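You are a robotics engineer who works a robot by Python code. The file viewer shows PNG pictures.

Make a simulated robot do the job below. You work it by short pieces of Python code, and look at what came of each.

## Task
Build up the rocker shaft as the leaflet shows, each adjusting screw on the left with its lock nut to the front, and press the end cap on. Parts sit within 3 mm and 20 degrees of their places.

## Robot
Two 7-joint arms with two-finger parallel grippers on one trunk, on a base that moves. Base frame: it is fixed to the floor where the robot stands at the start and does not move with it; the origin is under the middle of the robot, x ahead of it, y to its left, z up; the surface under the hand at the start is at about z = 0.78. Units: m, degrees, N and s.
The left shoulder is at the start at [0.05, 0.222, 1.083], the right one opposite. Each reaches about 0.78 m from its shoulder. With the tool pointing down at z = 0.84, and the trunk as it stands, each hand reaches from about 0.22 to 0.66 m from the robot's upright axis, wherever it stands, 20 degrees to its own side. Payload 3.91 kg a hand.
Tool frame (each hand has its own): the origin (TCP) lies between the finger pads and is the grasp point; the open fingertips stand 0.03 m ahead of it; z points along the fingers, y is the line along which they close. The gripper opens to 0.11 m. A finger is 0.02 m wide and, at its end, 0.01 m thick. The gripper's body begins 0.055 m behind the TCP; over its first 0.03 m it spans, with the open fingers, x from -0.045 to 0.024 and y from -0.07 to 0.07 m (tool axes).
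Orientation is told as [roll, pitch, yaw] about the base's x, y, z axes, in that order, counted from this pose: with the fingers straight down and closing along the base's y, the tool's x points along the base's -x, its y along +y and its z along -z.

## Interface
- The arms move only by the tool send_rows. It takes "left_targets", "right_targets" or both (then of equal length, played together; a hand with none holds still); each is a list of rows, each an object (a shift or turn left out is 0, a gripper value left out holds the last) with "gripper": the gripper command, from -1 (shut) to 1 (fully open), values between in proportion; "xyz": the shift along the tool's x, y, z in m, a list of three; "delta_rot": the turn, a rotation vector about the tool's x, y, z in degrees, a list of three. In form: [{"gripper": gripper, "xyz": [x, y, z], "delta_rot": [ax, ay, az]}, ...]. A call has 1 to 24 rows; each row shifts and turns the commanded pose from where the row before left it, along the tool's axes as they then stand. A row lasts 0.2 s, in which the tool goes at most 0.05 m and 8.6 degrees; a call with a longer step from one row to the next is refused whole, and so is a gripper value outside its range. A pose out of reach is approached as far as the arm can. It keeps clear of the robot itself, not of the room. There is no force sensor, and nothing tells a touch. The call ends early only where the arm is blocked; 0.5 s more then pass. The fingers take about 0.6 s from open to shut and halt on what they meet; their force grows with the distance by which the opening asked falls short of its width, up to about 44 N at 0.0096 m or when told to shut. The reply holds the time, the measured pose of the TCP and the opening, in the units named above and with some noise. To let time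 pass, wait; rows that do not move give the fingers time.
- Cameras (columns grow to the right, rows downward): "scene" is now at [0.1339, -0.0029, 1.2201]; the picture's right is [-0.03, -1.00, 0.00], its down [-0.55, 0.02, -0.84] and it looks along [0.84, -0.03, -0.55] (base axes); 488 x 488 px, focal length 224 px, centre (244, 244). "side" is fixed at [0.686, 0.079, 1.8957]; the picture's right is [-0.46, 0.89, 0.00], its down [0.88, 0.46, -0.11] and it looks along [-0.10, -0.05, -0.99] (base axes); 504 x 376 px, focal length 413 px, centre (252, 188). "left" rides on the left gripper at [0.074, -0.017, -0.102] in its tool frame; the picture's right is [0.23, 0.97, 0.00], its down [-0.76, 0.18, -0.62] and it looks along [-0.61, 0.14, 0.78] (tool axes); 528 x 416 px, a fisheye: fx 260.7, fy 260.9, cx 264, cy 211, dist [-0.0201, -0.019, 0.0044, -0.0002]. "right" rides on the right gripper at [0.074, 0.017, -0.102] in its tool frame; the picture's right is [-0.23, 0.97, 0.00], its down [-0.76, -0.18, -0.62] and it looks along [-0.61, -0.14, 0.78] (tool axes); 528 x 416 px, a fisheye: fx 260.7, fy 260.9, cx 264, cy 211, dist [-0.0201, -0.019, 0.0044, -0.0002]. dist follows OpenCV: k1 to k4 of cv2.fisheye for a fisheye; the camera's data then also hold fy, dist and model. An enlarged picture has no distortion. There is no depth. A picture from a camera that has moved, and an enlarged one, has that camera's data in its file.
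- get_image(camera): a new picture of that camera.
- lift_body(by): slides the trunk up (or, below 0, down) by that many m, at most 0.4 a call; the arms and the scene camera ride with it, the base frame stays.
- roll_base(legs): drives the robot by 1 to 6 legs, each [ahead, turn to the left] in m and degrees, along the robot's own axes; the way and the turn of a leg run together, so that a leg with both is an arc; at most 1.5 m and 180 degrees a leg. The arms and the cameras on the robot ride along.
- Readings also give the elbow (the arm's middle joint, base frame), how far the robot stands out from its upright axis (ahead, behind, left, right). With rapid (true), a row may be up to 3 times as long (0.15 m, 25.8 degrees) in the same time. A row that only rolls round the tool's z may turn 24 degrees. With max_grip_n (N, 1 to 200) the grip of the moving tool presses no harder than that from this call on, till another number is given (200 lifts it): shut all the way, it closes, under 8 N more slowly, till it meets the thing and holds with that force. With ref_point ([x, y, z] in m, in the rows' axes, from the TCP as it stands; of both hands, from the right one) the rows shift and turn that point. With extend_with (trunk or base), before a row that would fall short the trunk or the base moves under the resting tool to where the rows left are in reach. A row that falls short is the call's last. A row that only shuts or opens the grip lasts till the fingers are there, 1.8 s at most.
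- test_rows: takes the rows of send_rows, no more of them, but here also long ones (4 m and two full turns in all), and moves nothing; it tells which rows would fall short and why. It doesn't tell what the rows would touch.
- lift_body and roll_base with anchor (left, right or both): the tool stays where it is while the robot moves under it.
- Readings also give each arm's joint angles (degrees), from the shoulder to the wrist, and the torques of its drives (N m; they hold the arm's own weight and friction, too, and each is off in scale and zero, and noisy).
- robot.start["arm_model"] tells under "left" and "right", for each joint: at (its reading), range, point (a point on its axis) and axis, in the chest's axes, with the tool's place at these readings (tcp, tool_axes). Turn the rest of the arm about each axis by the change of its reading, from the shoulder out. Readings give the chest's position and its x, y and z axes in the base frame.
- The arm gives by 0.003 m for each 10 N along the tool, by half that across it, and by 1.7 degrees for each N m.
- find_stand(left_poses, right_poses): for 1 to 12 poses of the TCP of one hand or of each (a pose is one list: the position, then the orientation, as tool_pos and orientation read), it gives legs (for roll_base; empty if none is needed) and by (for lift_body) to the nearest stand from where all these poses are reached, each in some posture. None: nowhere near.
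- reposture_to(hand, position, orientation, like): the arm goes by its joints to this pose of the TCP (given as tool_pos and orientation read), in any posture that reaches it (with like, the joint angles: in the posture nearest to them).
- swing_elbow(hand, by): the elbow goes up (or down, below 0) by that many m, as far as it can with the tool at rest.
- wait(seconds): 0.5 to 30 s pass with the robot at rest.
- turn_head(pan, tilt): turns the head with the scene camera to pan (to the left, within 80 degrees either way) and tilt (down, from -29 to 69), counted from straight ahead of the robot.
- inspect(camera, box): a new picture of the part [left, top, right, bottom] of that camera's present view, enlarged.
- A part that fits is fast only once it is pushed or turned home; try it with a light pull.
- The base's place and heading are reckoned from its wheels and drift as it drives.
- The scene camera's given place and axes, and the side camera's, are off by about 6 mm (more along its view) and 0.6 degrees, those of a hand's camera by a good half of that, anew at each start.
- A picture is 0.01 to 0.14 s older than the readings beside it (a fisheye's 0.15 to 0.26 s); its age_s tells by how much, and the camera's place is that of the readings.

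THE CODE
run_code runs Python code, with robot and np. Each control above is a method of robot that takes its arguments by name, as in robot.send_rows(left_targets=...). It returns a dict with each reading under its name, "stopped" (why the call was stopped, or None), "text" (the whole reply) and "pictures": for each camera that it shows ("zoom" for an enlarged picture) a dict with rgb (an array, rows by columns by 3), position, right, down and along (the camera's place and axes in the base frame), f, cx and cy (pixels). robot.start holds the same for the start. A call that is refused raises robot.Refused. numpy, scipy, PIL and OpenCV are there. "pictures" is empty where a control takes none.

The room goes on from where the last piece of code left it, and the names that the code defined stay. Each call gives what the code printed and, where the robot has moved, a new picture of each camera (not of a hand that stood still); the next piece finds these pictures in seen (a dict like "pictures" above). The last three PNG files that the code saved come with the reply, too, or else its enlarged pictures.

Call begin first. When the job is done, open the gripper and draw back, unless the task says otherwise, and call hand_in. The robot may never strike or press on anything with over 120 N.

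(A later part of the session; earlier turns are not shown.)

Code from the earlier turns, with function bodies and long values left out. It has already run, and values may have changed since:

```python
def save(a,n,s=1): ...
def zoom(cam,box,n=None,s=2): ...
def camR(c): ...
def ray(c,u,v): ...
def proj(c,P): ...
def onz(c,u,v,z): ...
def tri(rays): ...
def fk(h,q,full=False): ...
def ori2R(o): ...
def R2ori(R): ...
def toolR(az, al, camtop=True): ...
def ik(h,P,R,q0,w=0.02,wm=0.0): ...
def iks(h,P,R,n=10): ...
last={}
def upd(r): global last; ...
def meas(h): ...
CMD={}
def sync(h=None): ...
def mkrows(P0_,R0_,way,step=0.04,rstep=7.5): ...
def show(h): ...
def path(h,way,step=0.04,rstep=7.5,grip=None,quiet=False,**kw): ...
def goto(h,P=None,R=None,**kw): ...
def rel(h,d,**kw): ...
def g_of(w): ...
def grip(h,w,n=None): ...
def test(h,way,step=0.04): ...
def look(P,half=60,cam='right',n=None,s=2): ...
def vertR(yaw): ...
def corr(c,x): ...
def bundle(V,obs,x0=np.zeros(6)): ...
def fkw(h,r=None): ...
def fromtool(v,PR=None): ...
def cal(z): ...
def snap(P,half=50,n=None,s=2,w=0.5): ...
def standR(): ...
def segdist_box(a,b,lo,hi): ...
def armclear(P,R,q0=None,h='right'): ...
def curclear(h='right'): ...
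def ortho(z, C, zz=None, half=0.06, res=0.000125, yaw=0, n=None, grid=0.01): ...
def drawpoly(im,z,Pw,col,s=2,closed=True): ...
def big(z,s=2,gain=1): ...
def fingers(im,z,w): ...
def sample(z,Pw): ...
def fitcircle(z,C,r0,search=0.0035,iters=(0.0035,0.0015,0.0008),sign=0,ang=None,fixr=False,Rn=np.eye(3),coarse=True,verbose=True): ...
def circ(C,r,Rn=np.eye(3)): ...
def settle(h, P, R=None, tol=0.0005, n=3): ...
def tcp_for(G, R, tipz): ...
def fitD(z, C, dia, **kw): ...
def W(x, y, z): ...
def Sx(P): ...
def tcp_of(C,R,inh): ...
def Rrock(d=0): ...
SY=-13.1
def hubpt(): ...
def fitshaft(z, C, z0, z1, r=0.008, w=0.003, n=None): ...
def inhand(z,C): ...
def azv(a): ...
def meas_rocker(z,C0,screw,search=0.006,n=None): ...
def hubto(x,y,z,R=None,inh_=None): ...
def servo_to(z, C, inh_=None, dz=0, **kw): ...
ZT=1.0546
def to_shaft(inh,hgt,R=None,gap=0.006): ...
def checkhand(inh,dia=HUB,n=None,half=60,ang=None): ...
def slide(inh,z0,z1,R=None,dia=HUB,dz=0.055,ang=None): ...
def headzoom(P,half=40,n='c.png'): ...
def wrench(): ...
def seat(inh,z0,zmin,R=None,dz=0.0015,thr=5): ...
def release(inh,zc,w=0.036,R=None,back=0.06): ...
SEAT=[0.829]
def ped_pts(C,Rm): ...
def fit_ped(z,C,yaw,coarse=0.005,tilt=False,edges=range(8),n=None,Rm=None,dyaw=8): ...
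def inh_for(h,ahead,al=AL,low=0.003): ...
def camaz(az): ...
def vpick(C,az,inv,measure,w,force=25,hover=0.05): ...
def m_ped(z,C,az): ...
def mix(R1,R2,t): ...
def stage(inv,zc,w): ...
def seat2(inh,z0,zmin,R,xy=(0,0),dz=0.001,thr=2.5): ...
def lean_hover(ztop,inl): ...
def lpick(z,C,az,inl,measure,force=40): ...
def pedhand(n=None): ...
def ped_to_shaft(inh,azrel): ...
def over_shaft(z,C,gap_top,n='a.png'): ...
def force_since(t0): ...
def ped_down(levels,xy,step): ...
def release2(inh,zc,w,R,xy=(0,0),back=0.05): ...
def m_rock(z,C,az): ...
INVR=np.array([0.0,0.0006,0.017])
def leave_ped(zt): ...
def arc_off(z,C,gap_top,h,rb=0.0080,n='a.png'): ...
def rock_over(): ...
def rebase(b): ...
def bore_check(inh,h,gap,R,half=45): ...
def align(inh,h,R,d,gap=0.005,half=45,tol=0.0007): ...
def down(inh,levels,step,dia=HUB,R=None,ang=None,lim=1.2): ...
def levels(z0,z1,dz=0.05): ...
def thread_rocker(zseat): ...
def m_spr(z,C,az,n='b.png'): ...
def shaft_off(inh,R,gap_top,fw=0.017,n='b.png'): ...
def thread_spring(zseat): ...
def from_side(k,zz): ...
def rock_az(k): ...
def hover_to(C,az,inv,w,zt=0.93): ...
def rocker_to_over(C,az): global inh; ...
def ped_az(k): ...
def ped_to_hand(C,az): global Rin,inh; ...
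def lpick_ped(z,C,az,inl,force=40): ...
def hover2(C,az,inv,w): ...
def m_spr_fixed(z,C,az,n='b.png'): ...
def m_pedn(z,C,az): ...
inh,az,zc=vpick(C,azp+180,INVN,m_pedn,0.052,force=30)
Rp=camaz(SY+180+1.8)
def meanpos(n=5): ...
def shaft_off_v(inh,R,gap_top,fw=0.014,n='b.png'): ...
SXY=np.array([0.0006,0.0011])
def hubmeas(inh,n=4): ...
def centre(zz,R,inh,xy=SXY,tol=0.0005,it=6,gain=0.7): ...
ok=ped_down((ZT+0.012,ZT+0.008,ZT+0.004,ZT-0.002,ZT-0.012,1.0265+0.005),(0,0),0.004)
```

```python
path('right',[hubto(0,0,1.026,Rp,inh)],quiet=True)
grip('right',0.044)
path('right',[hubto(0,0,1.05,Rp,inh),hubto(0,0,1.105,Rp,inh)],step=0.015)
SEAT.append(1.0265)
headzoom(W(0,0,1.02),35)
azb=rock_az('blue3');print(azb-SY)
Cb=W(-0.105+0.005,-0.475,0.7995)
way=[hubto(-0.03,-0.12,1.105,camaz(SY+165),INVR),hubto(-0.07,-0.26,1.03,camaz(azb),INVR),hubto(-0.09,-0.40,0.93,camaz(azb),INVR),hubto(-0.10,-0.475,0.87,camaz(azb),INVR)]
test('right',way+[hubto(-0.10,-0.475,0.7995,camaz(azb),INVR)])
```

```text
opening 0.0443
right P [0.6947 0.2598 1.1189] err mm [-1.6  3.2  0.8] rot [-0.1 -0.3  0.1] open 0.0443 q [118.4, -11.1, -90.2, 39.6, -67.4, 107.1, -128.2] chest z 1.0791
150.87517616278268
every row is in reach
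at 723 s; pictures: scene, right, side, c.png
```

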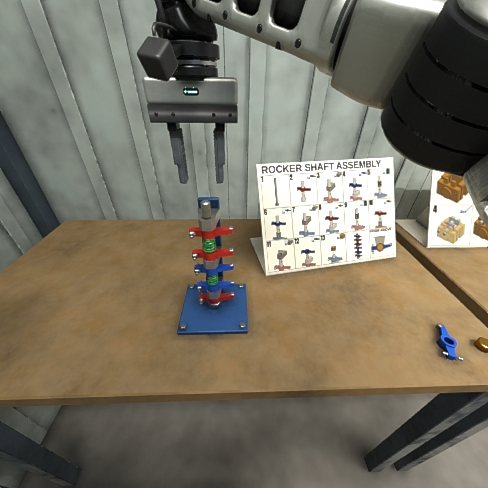

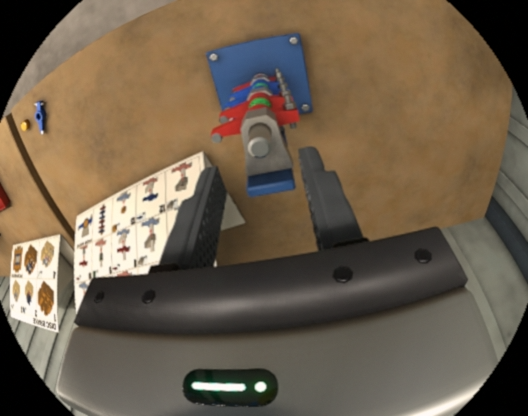

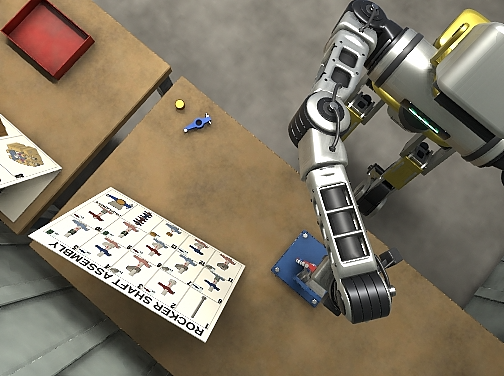

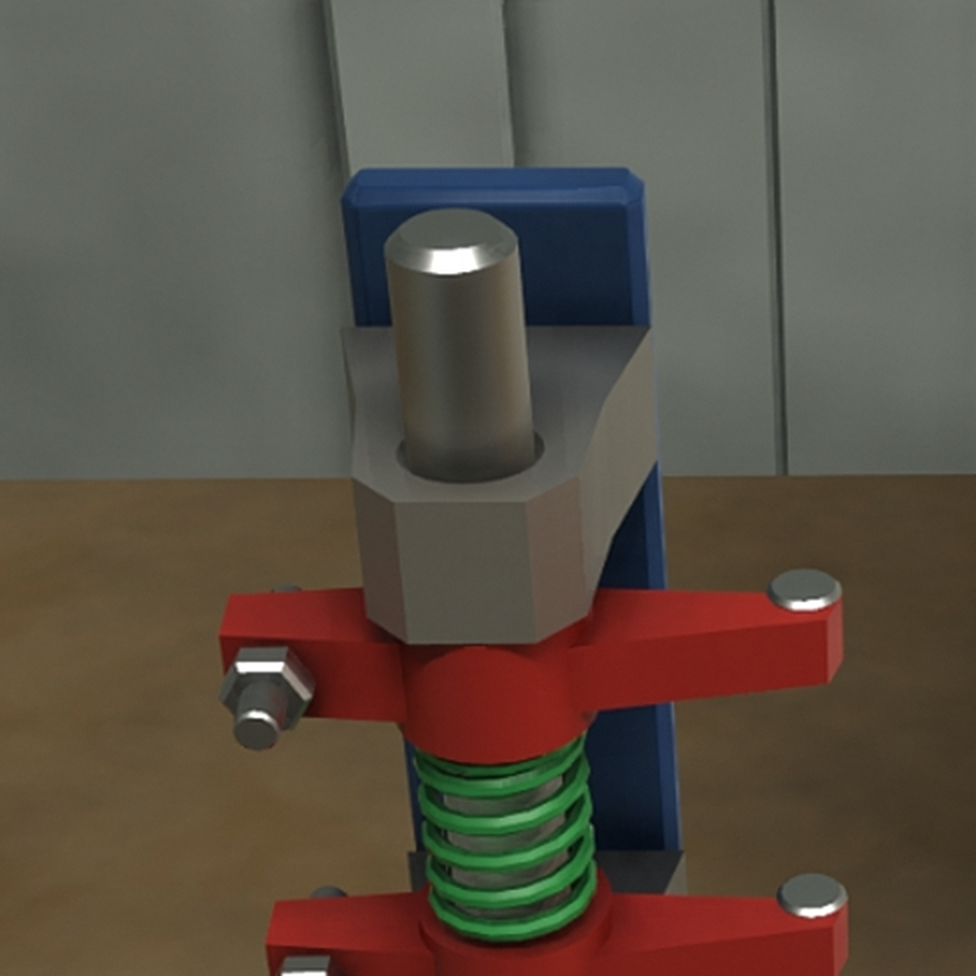

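```python
path('right',way,step=0.035,grip=g_of(0.05))
print(last['right_elbow'])
z=snap(Cb,90,'b.png');C,az=meas_rocker(z,Cb,azb,n='a.png')
```

```text
right P [ 0.4896 -0.1799  0.8864] err mm [ 0.3  2.8 -0.6] rot [ 0.1  0.  -0.2] open 0.0502 q [101.9, 81.2, -103.8, 106.0, -88.6, 87.5, -126.7] chest z 1.0798
[0.2021, -0.2173, 1.0891]
circle [ 0.489  -0.1855  0.7995] dia mm 27.14 mad 0.04
hub [-0.1004 -0.4778  0.8011] screw dir (stand) 152.6 pad dist 40.3 dia 9.5 in hand mm [-2.8 -4.9 85.5]
at 727 s; pictures: scene, right, side, b.png, a.png
```

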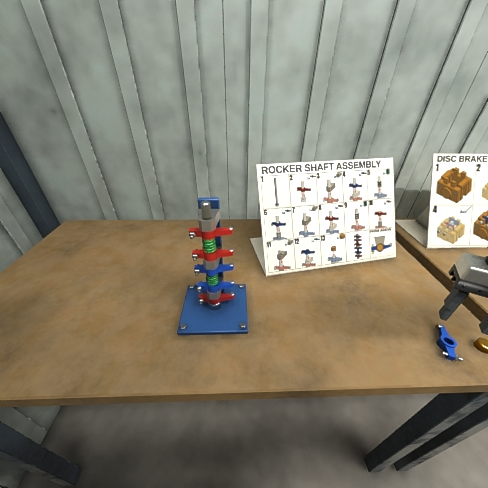

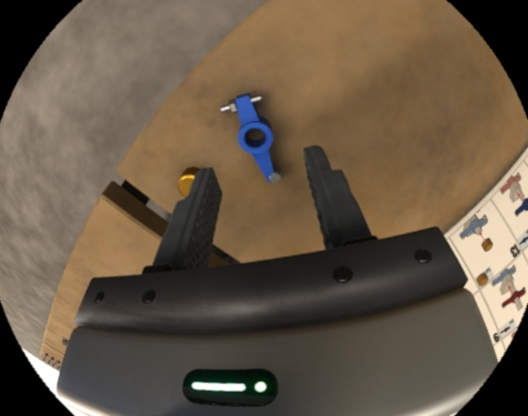

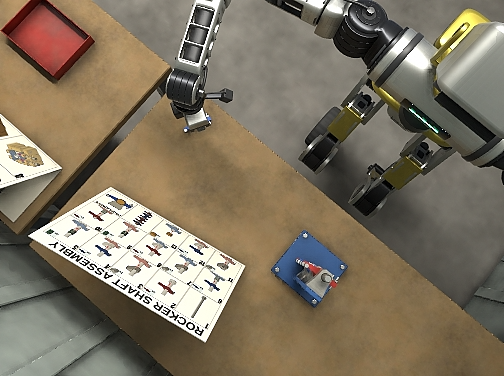

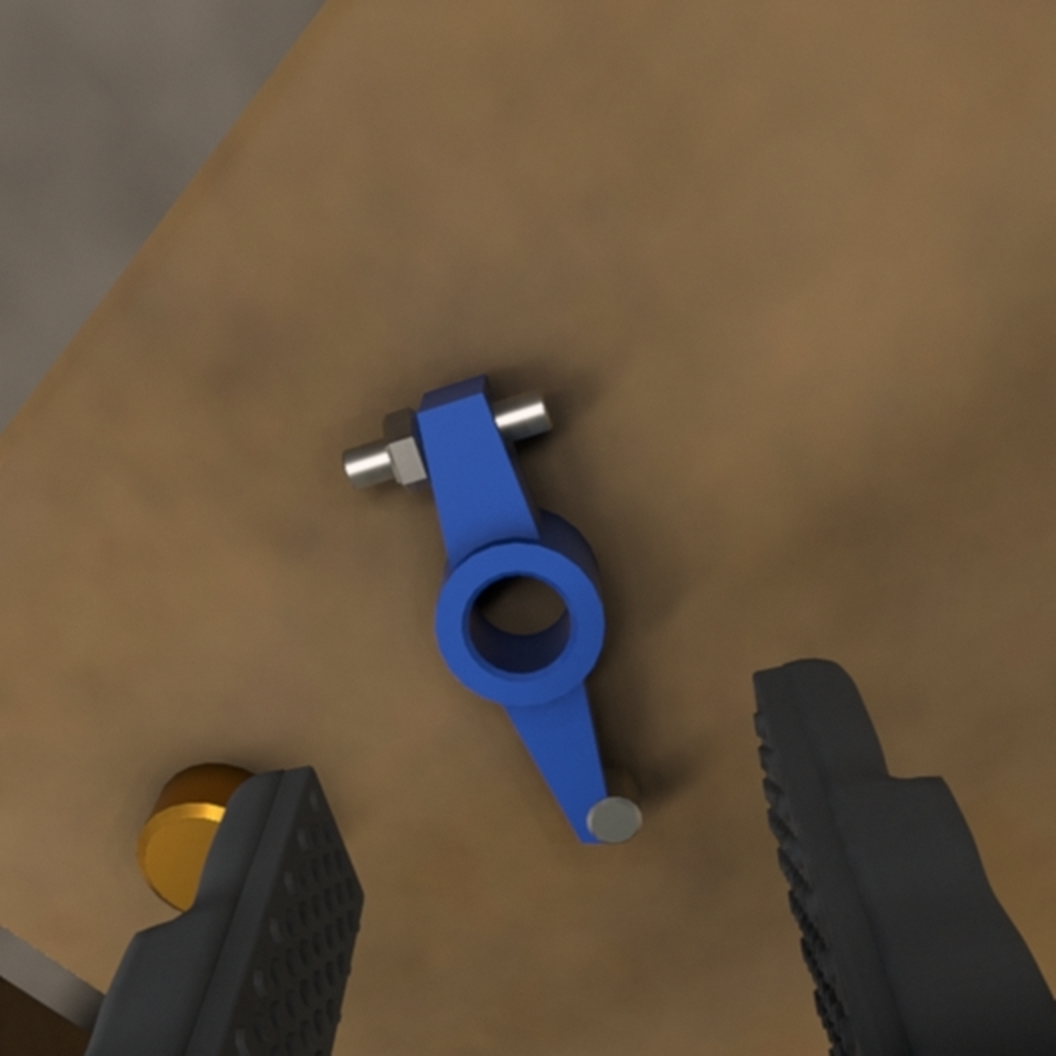

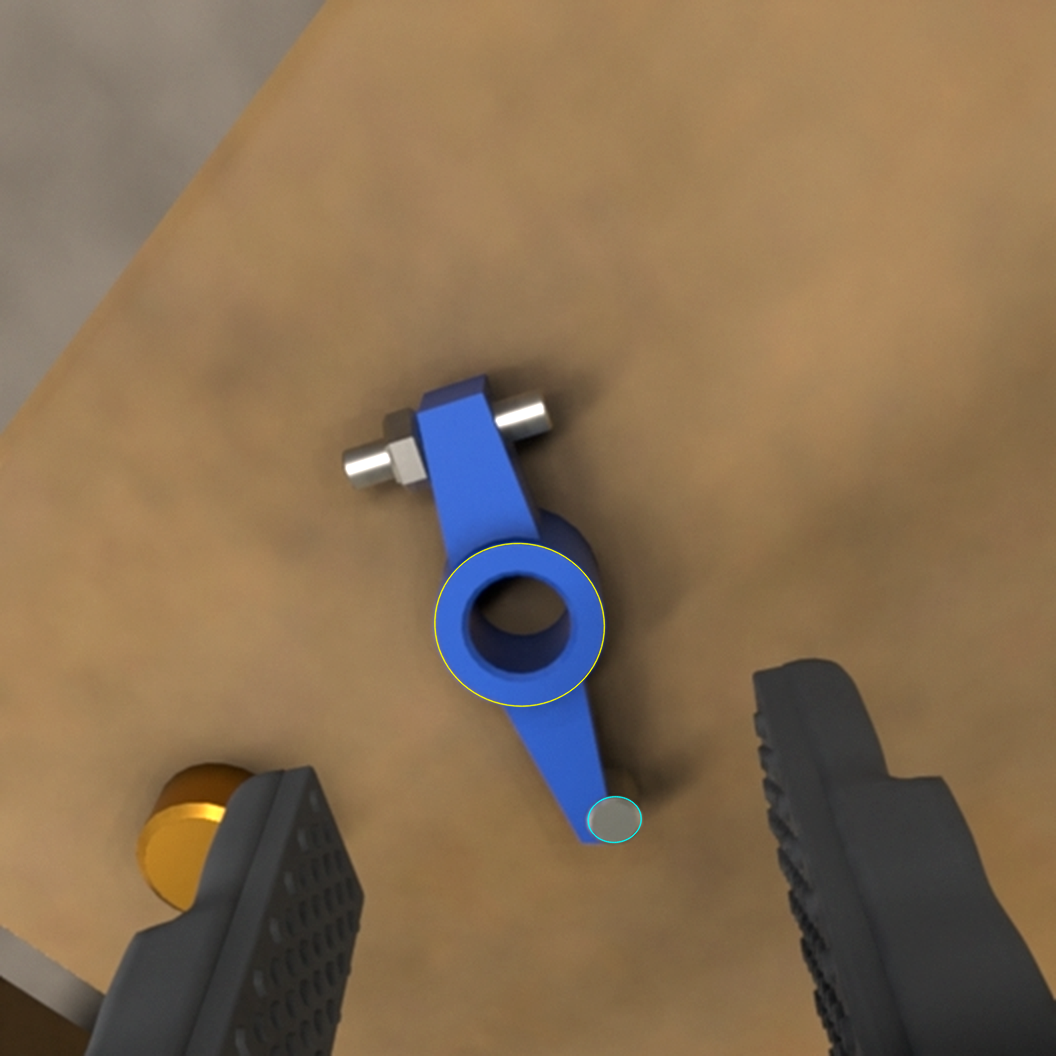

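```python
inh,az,zc=vpick(C,az,INVR,m_rock,0.046,force=35)
P,R=meas('right');aoff=(az-np.degrees(np.arctan2(R[1,0],R[0,0]))+180)%360-180;print('screw dir - camera az',aoff)
Rq=camaz(SY+90-aoff)
P,R=CMD['right'];c=Sx(P+R@inh)
way=[hubto(c[0],c[1],0.88,R,inh),hubto(-0.09,-0.36,0.97,camaz(SY+130),inh),hubto(-0.06,-0.22,1.06,camaz(SY+105),inh),hubto(-0.03,-0.13,1.11,Rq,inh),hubto(0,0,1.11,Rq,inh),hubto(0,0,ZT+0.018+0.022,Rq,inh)]
test('right',way+[hubto(0,0,1.04,Rq,inh)])
```

```text
right P [ 0.4873 -0.1815  0.8685] err mm [-1.   3.9  0.4] rot [ 0.1 -0.3 -0.1] open 0.0458 q [99.7, 81.8, -104.7, 106.5, -90.2, 84.5, -128.6] chest z 1.0798
circle [ 0.4894 -0.1852  0.8011] dia mm 26.82 mad 0.03
hub [-0.0995 -0.4781  0.8007] screw dir (stand) 152.3 pad dist 40.2 dia 9.5 in hand mm [-3.8 -1.8 67.8]
circle [ 0.4894 -0.1859  0.8007] dia mm 26.86 mad 0.03
hub [-0.0994 -0.4787  0.8005] screw dir (stand) 152.1 pad dist 41.0 dia 8.4 in hand mm [ 1.9  0.5 39.2]
right P [ 0.4886 -0.1865  0.8186] err mm [-0.1  1.9  1.5] rot [ 0.  -0.3  0.2] open 0.0458 q [93.3, 80.1, -107.3, 104.0, -92.9, 76.1, -128.9] chest z 1.0798
opening 0.0266
circle [ 0.4894 -0.1868  0.8005] dia mm 26.95 mad 0.04
hub [-0.0994 -0.4794  0.8007] screw dir (stand) 151.3 pad dist 40.3 dia 8.3 in hand mm [-0.8  0.6 17.7]
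circle [ 0.4893 -0.1869  0.8289] dia mm 26.77 mad 0.04
hub [-0.099  -0.4799  0.8283] screw dir (stand) 151.2 pad dist 40.2 dia 8.3 in hand mm [-0.8  0.5 17.9]
slip mm [-0.1 -0.1  0.2] picked at z 0.7993107534048107
screw dir - camera az -0.8651166613796306
every row is in reach
at 734 s; pictures: scene, right, side, b.png, a.png
```

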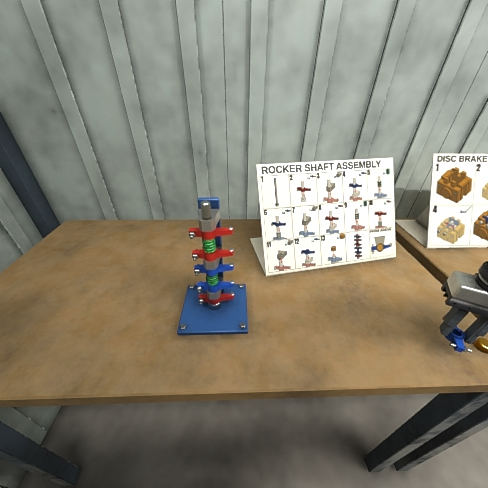

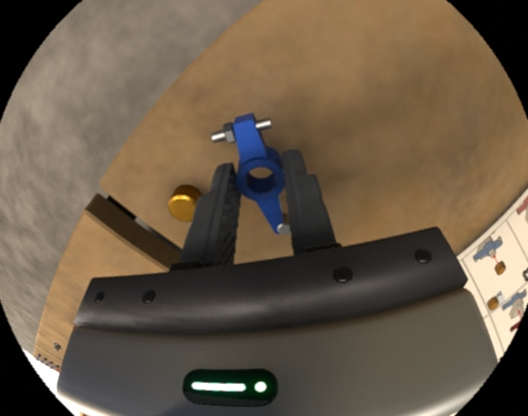

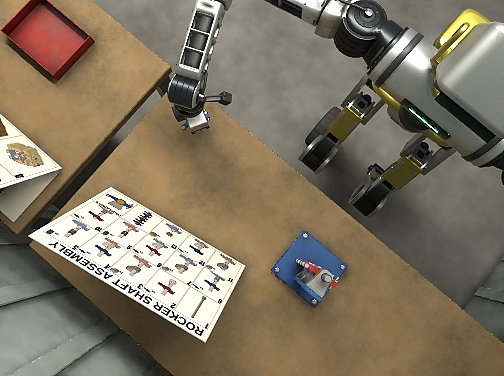

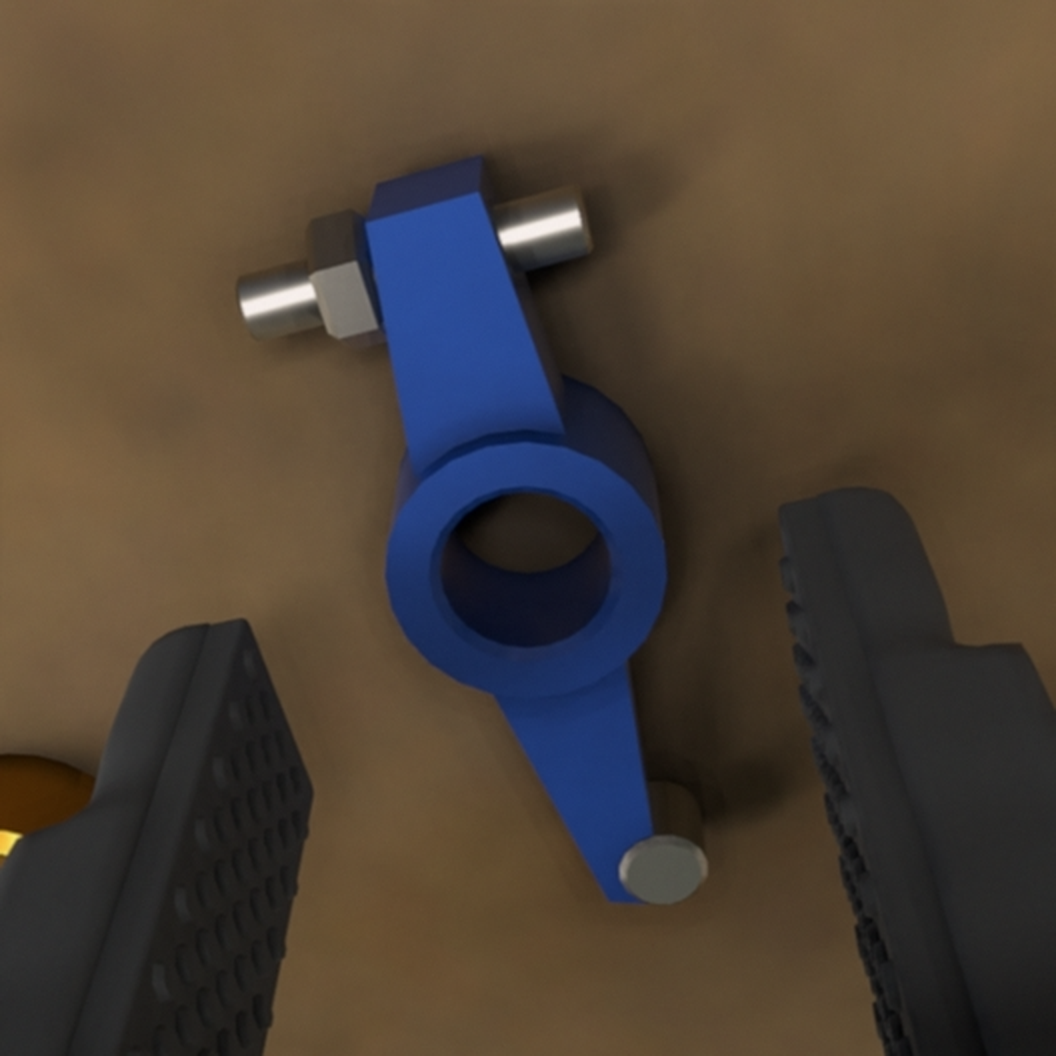

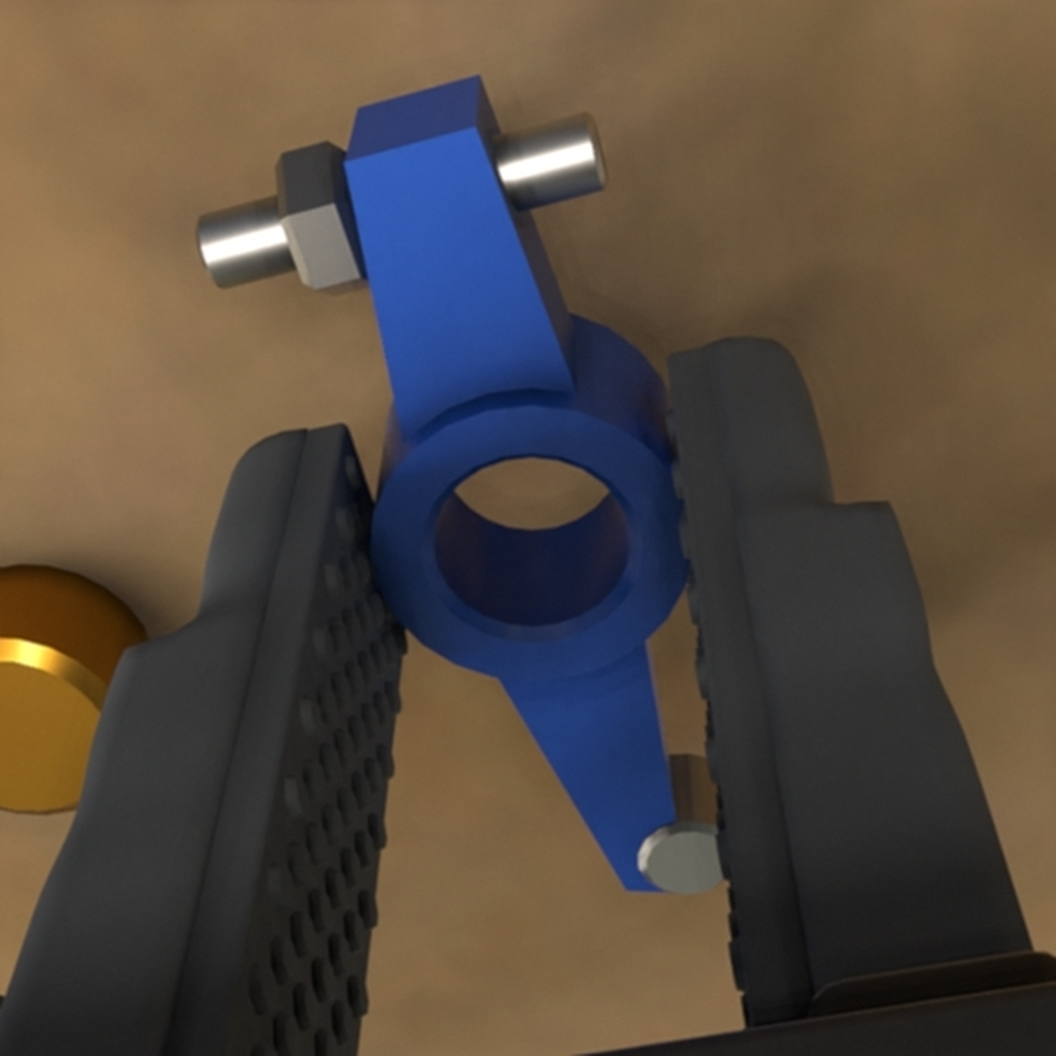

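```python
path('right',way[:4],step=0.035)
path('right',[hubto(0,-0.04,1.10,Rq,inh),hubto(0,-0.04,ZT+0.018+0.015,Rq,inh)],step=0.02)
z=snap(W(0,0,ZT),40);Ct=fitD(z,W(0,0.001,ZT),0.012,search=0.004);print('shaft',Sx(Ct))
im=big(z,2,1.3);drawpoly(im,z,circ(Ct,0.006),(0,255,0));save(im,'b.png')
P,R=meas('right');z=snap(P+R@inh,75);P,R=z['tool'];C2,az2=meas_rocker(z,P+R@inh,SY+90,n='a.png')
```

```text
right P [0.634  0.1432 1.1294] err mm [-1.8  4.3  1.5] rot [-0.  -0.2 -0.1] open 0.0263 q [124.7, 17.4, -95.9, 74.5, -59.2, 103.2, -32.4] chest z 1.0803
right P [0.6859 0.2211 1.1082] err mm [0.5 1.4 2.7] rot [-0.  -0.2 -0.1] open 0.0263 q [120.1, -1.1, -96.3, 53.5, -61.8, 102.3, -35.4] chest z 1.0803
circle [0.6966 0.2577 1.0546] dia mm 12.18 mad 0.01
shaft [0.002  0.0009 1.0568]
circle [0.6863 0.2203 1.0906] dia mm 26.86 mad 0.05
hub [ 0.0002 -0.0384  1.0904] screw dir (stand) 91.0 pad dist 40.9 dia 8.3 in hand mm [-0.9  0.5 18.1]
at 741 s; pictures: scene, right, side, b.png, a.png
```

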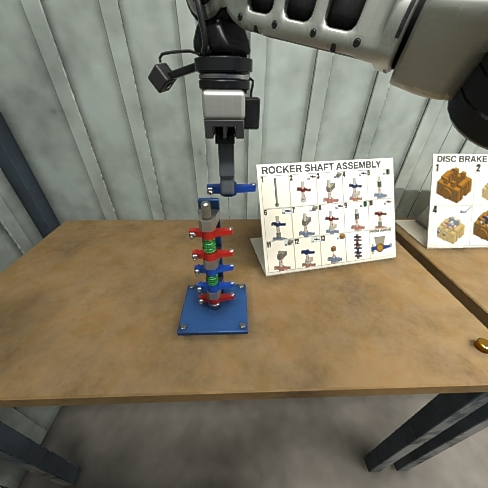

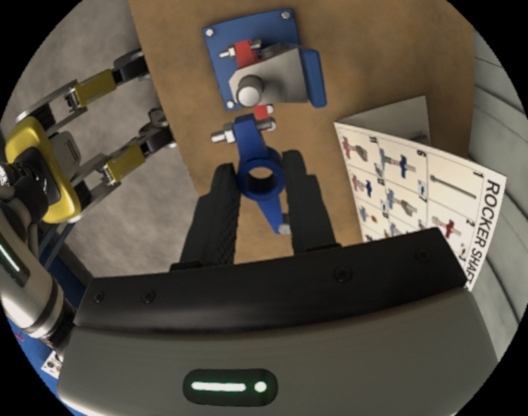

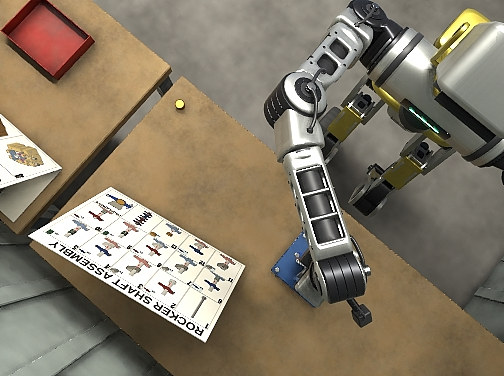

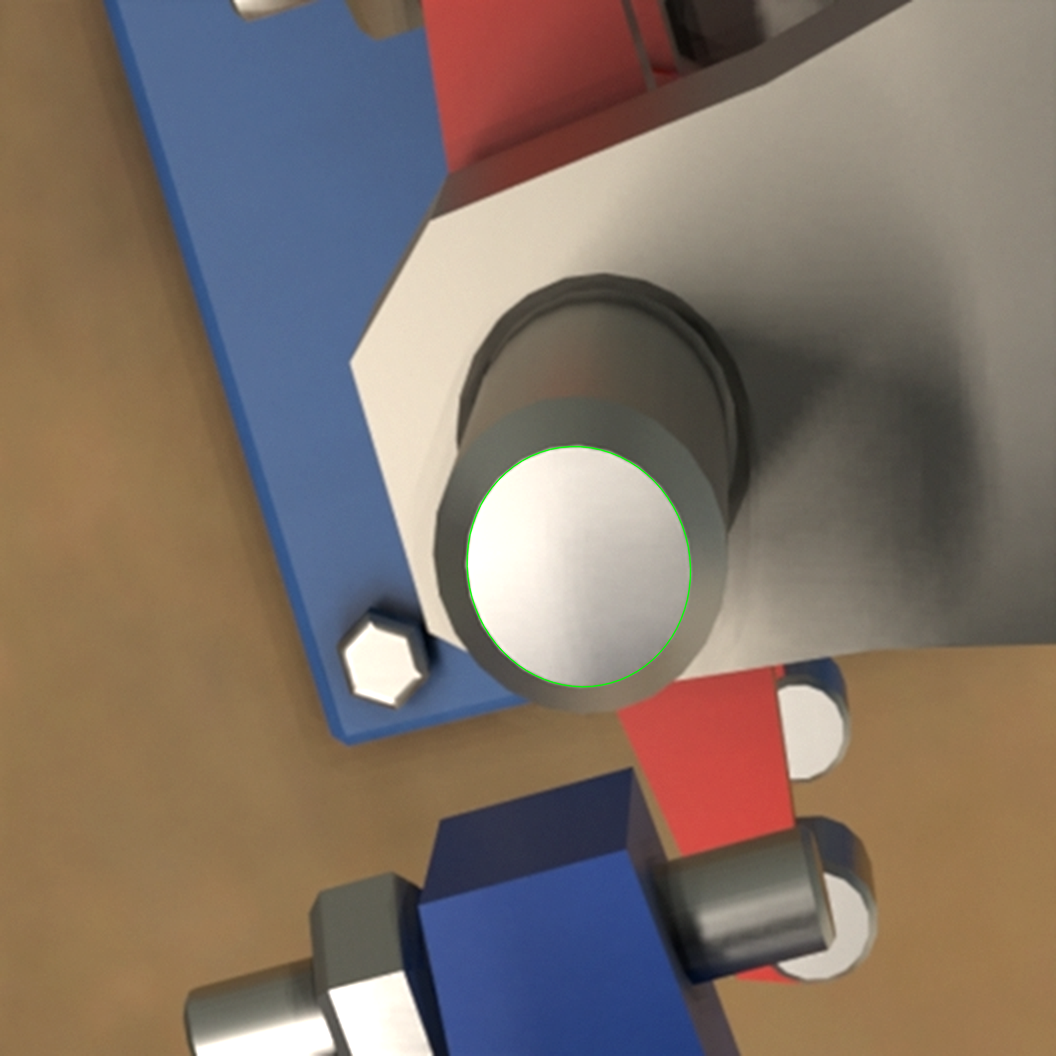

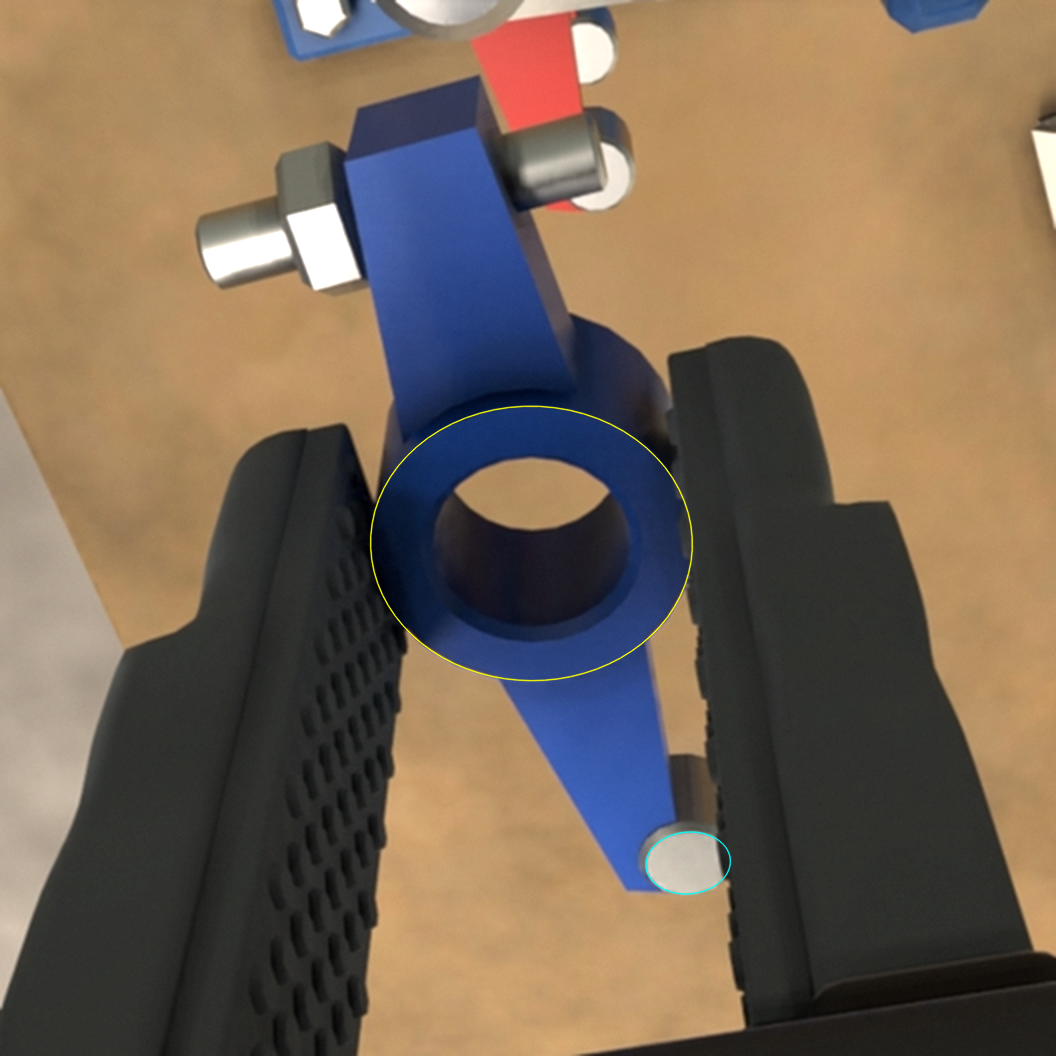

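```python
L=[]
for i in range(3):
    z=snap(W(0,0,ZT),40);L.append(Sx(fitcircle(z,W(0.001,0.001,ZT+0.001),0.006,search=0.003,verbose=False)[0]))
print(np.round(np.array(L)*1000,1));SXY=np.mean(L,0)[:2]
e=meanpos(4)-CMD['right'][0];print('meas-cmd',e);rebase([0,0,e[2]])
path('right',[hubto(0,0,ZT+0.018+0.013,Rq,inh),hubto(0,0,ZT+0.018+0.005,Rq,inh)],step=0.012)
print(centre(ZT+0.023,Rq,inh,xy=SXY,tol=0.0008,it=5))
headzoom(W(0,0,1.06),30)
P,R=meas('right');z=snap(P+R@inh,50,'a.png')
```

```text
[[   1.9    0.7 1055.6]
 [   1.9    0.7 1055.6]
 [   1.9    0.7 1055.6]]
meas-cmd [0.0005 0.0016 0.003 ]
right P [0.694  0.2598 1.0948] err mm [-0.4  1.1 -0.7] rot [-0.  -0.1  0. ] open 0.0263 q [118.4, -8.8, -96.4, 45.9, -62.4, 101.8, -35.4] chest z 1.0803
hub [  -0.9    1.4 1077.6] err [ 2.8 -0.7]
hub [   0.1    0.1 1076.2] err [1.8 0.6]
hub [   2.8    1.1 1075.9] err [-0.8 -0.4]
hub [   2.5    1.  1076. ] err [-0.6 -0.3]
True
at 756 s; pictures: scene, right, side, c.png, a.png
```

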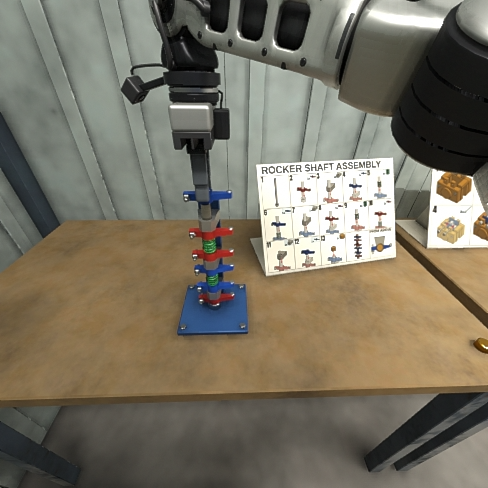

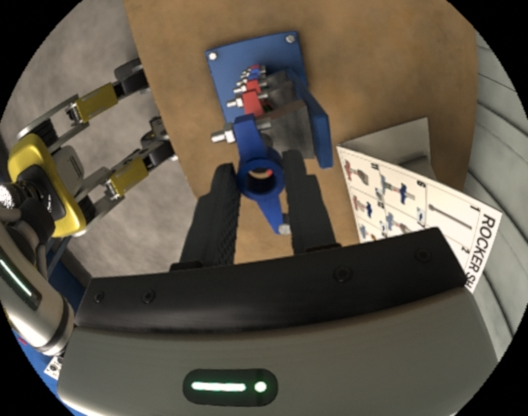

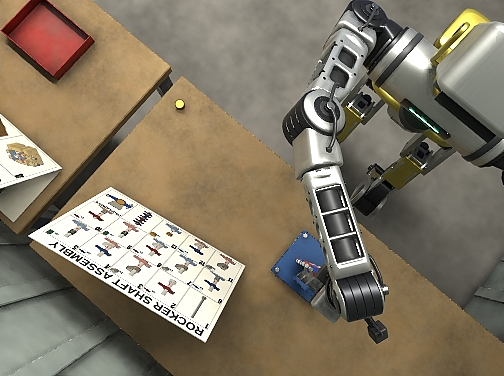

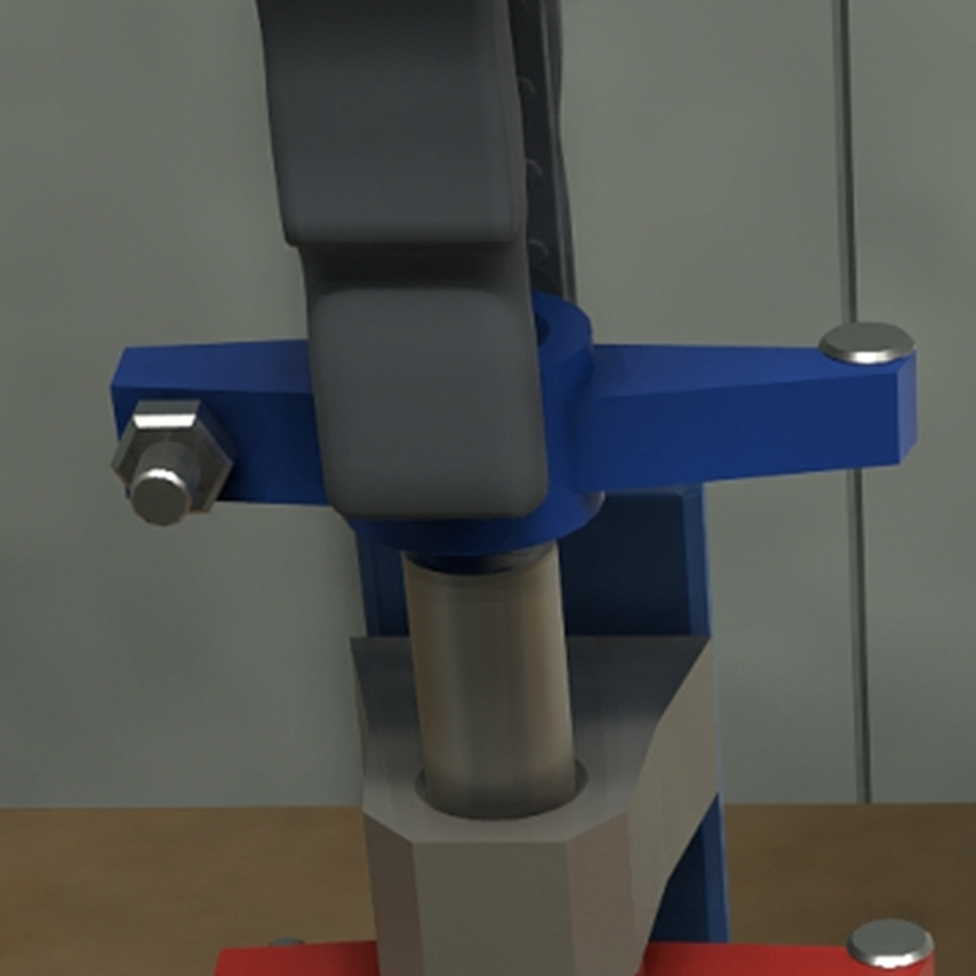

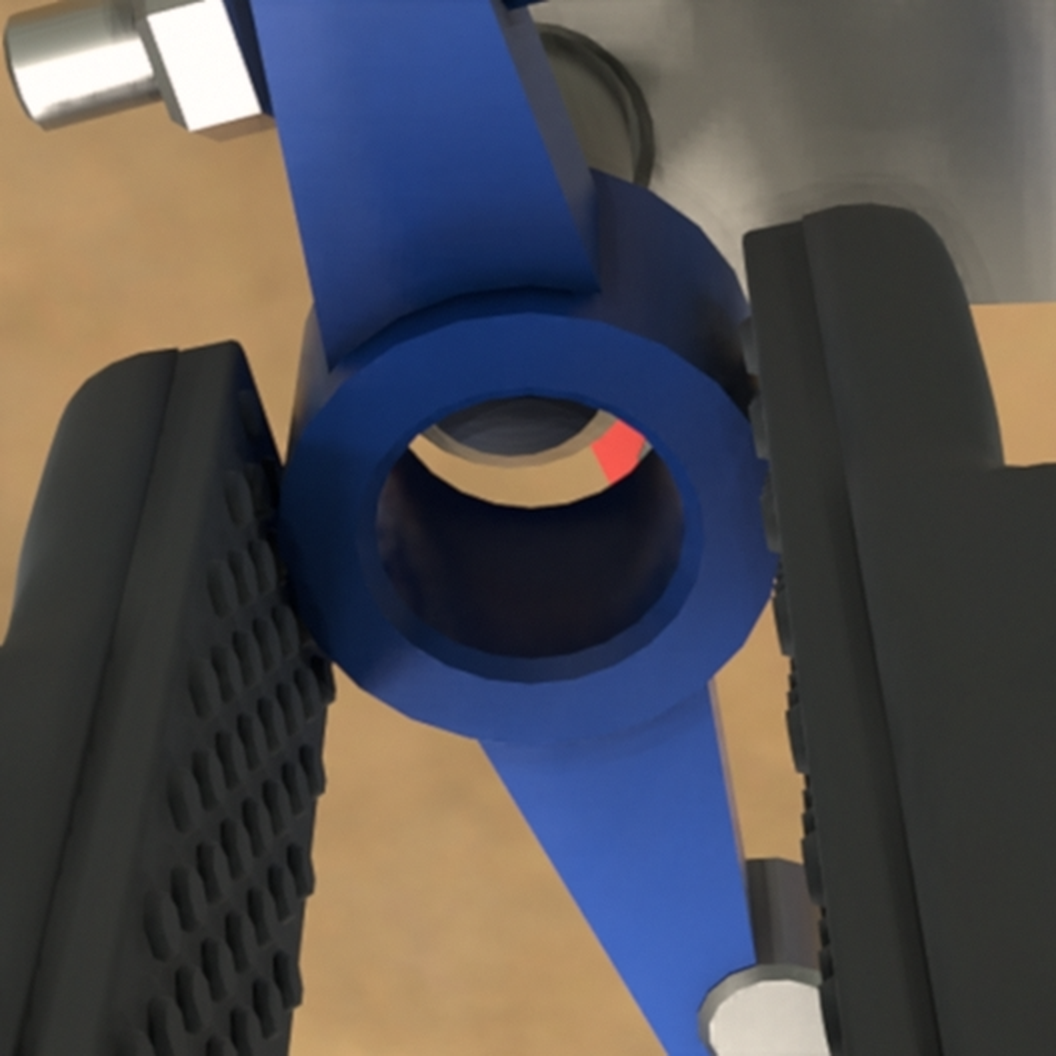

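```python
P,R=z['tool'];d=arc_off(z,P+R@inh,0.0208,0.018)
if np.linalg.norm(d[:2])<0.0016:
    rebase(-standR()@d*0.6)
    ok=down(inh,(ZT+0.020,ZT+0.017,ZT+0.014,ZT+0.010,ZT+0.003,1.0445+0.005),0.003,R=Rq)
    print(ok,np.round(hubmeas(inh)*1000,1))
    headzoom(W(0,0,1.04),30)
```

```text
shaft - bore mm [-1.5 -0.6]
at 756 s; pictures: a.png
```

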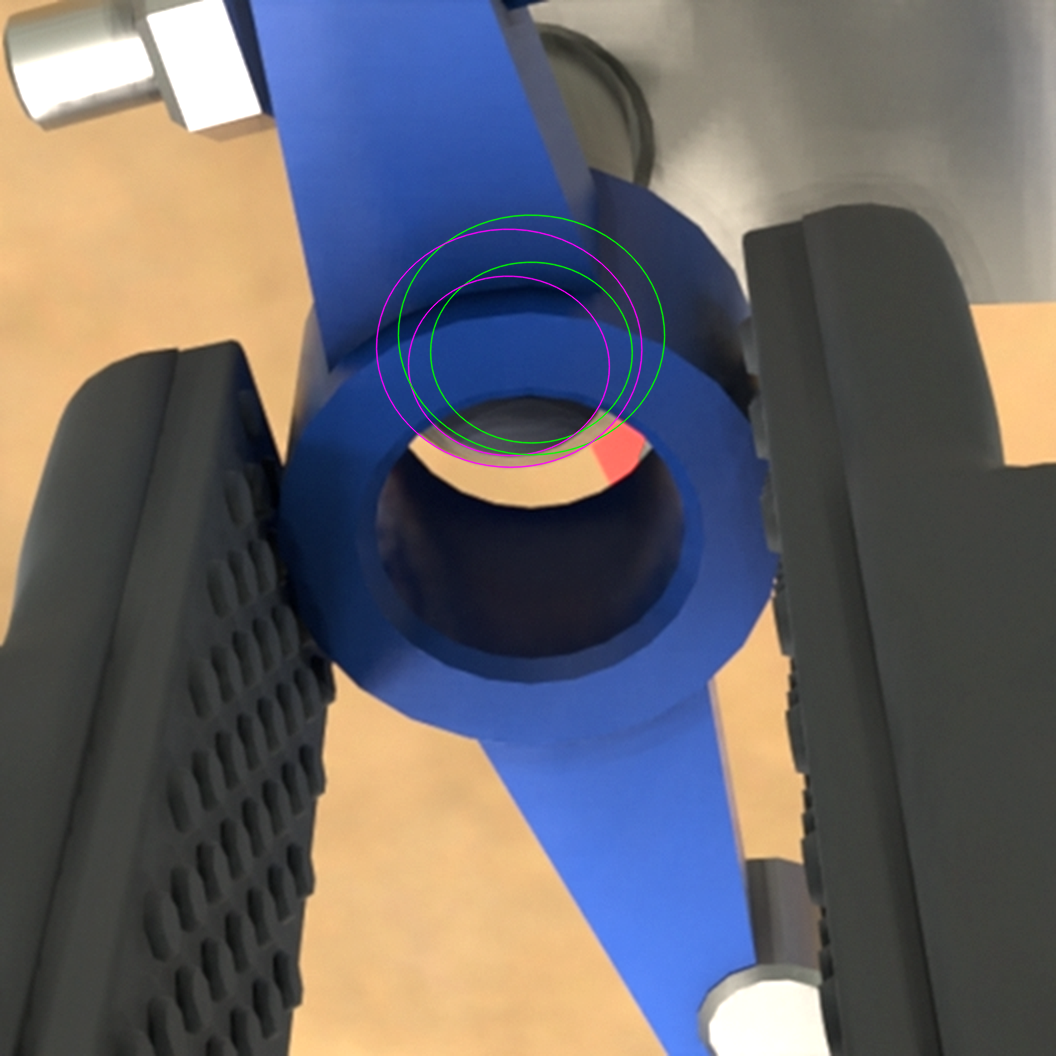

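```python
for i in range(3):
    rebase(-standR()@d*0.7)
    path('right',[hubto(0,0,ZT+0.023,Rq,inh)],quiet=True)
    m=hubmeas(inh,2);print(np.round(m*1000,1))
    d=bore_check(inh,0.018,m[2]-1.0552-0.018,Rq,50)
    if np.linalg.norm(d[:2])<0.0009: break
if np.linalg.norm(d[:2])<0.0011:
    ok=down(inh,(ZT+0.020,ZT+0.017,ZT+0.014,ZT+0.010,ZT+0.003,1.0445+0.005),0.003,R=Rq)
    print(ok,np.round(hubmeas(inh)*1000,1))
    headzoom(W(0,0,1.04),30)
```

```text
[   0.6   -0.6 1077.4]
shaft - bore mm [ 0.2 -1.8]
[   0.3   -0.9 1077.4]
shaft - bore mm [ 0.2 -0.8]
z 1.0746 shift [0. 0. 0.] dia 26.9 dF [ 0.3 -0.7 -0.7] meas-cmd [ 1.3 -0.5 -1.1]
z 1.0716 shift [-0.  0.  0.] dia 26.9 dF [-0.4  2.3  2.1] meas-cmd [ 0.5 -0.4 -0.4]
z 1.0686 shift [ 0.  0. -0.] dia 26.9 dF [ 0.4 -1.7 -1.7] meas-cmd [ 0.8 -0.8 -0.8]
z 1.0646 shift [0. 0. 0.] dia 26.8 dF [0.7 2.9 1.3] meas-cmd [ 1.   0.3 -1.3]
z 1.0576 shift [ 0. -0. -0.] dia 26.9 dF [-1.9  0.   0.1] meas-cmd [ 1.2 -0.5  1.6]
z 1.0495 shift [0. 0. 0.] dia 26.8 dF [3.3 0.8 0.6] meas-cmd [ 1.2 -0.4 -1.3]
True [   1.3   -0.4 1048.1]
at 769 s; pictures: scene, right, side, a.png, b.png, c.png
```

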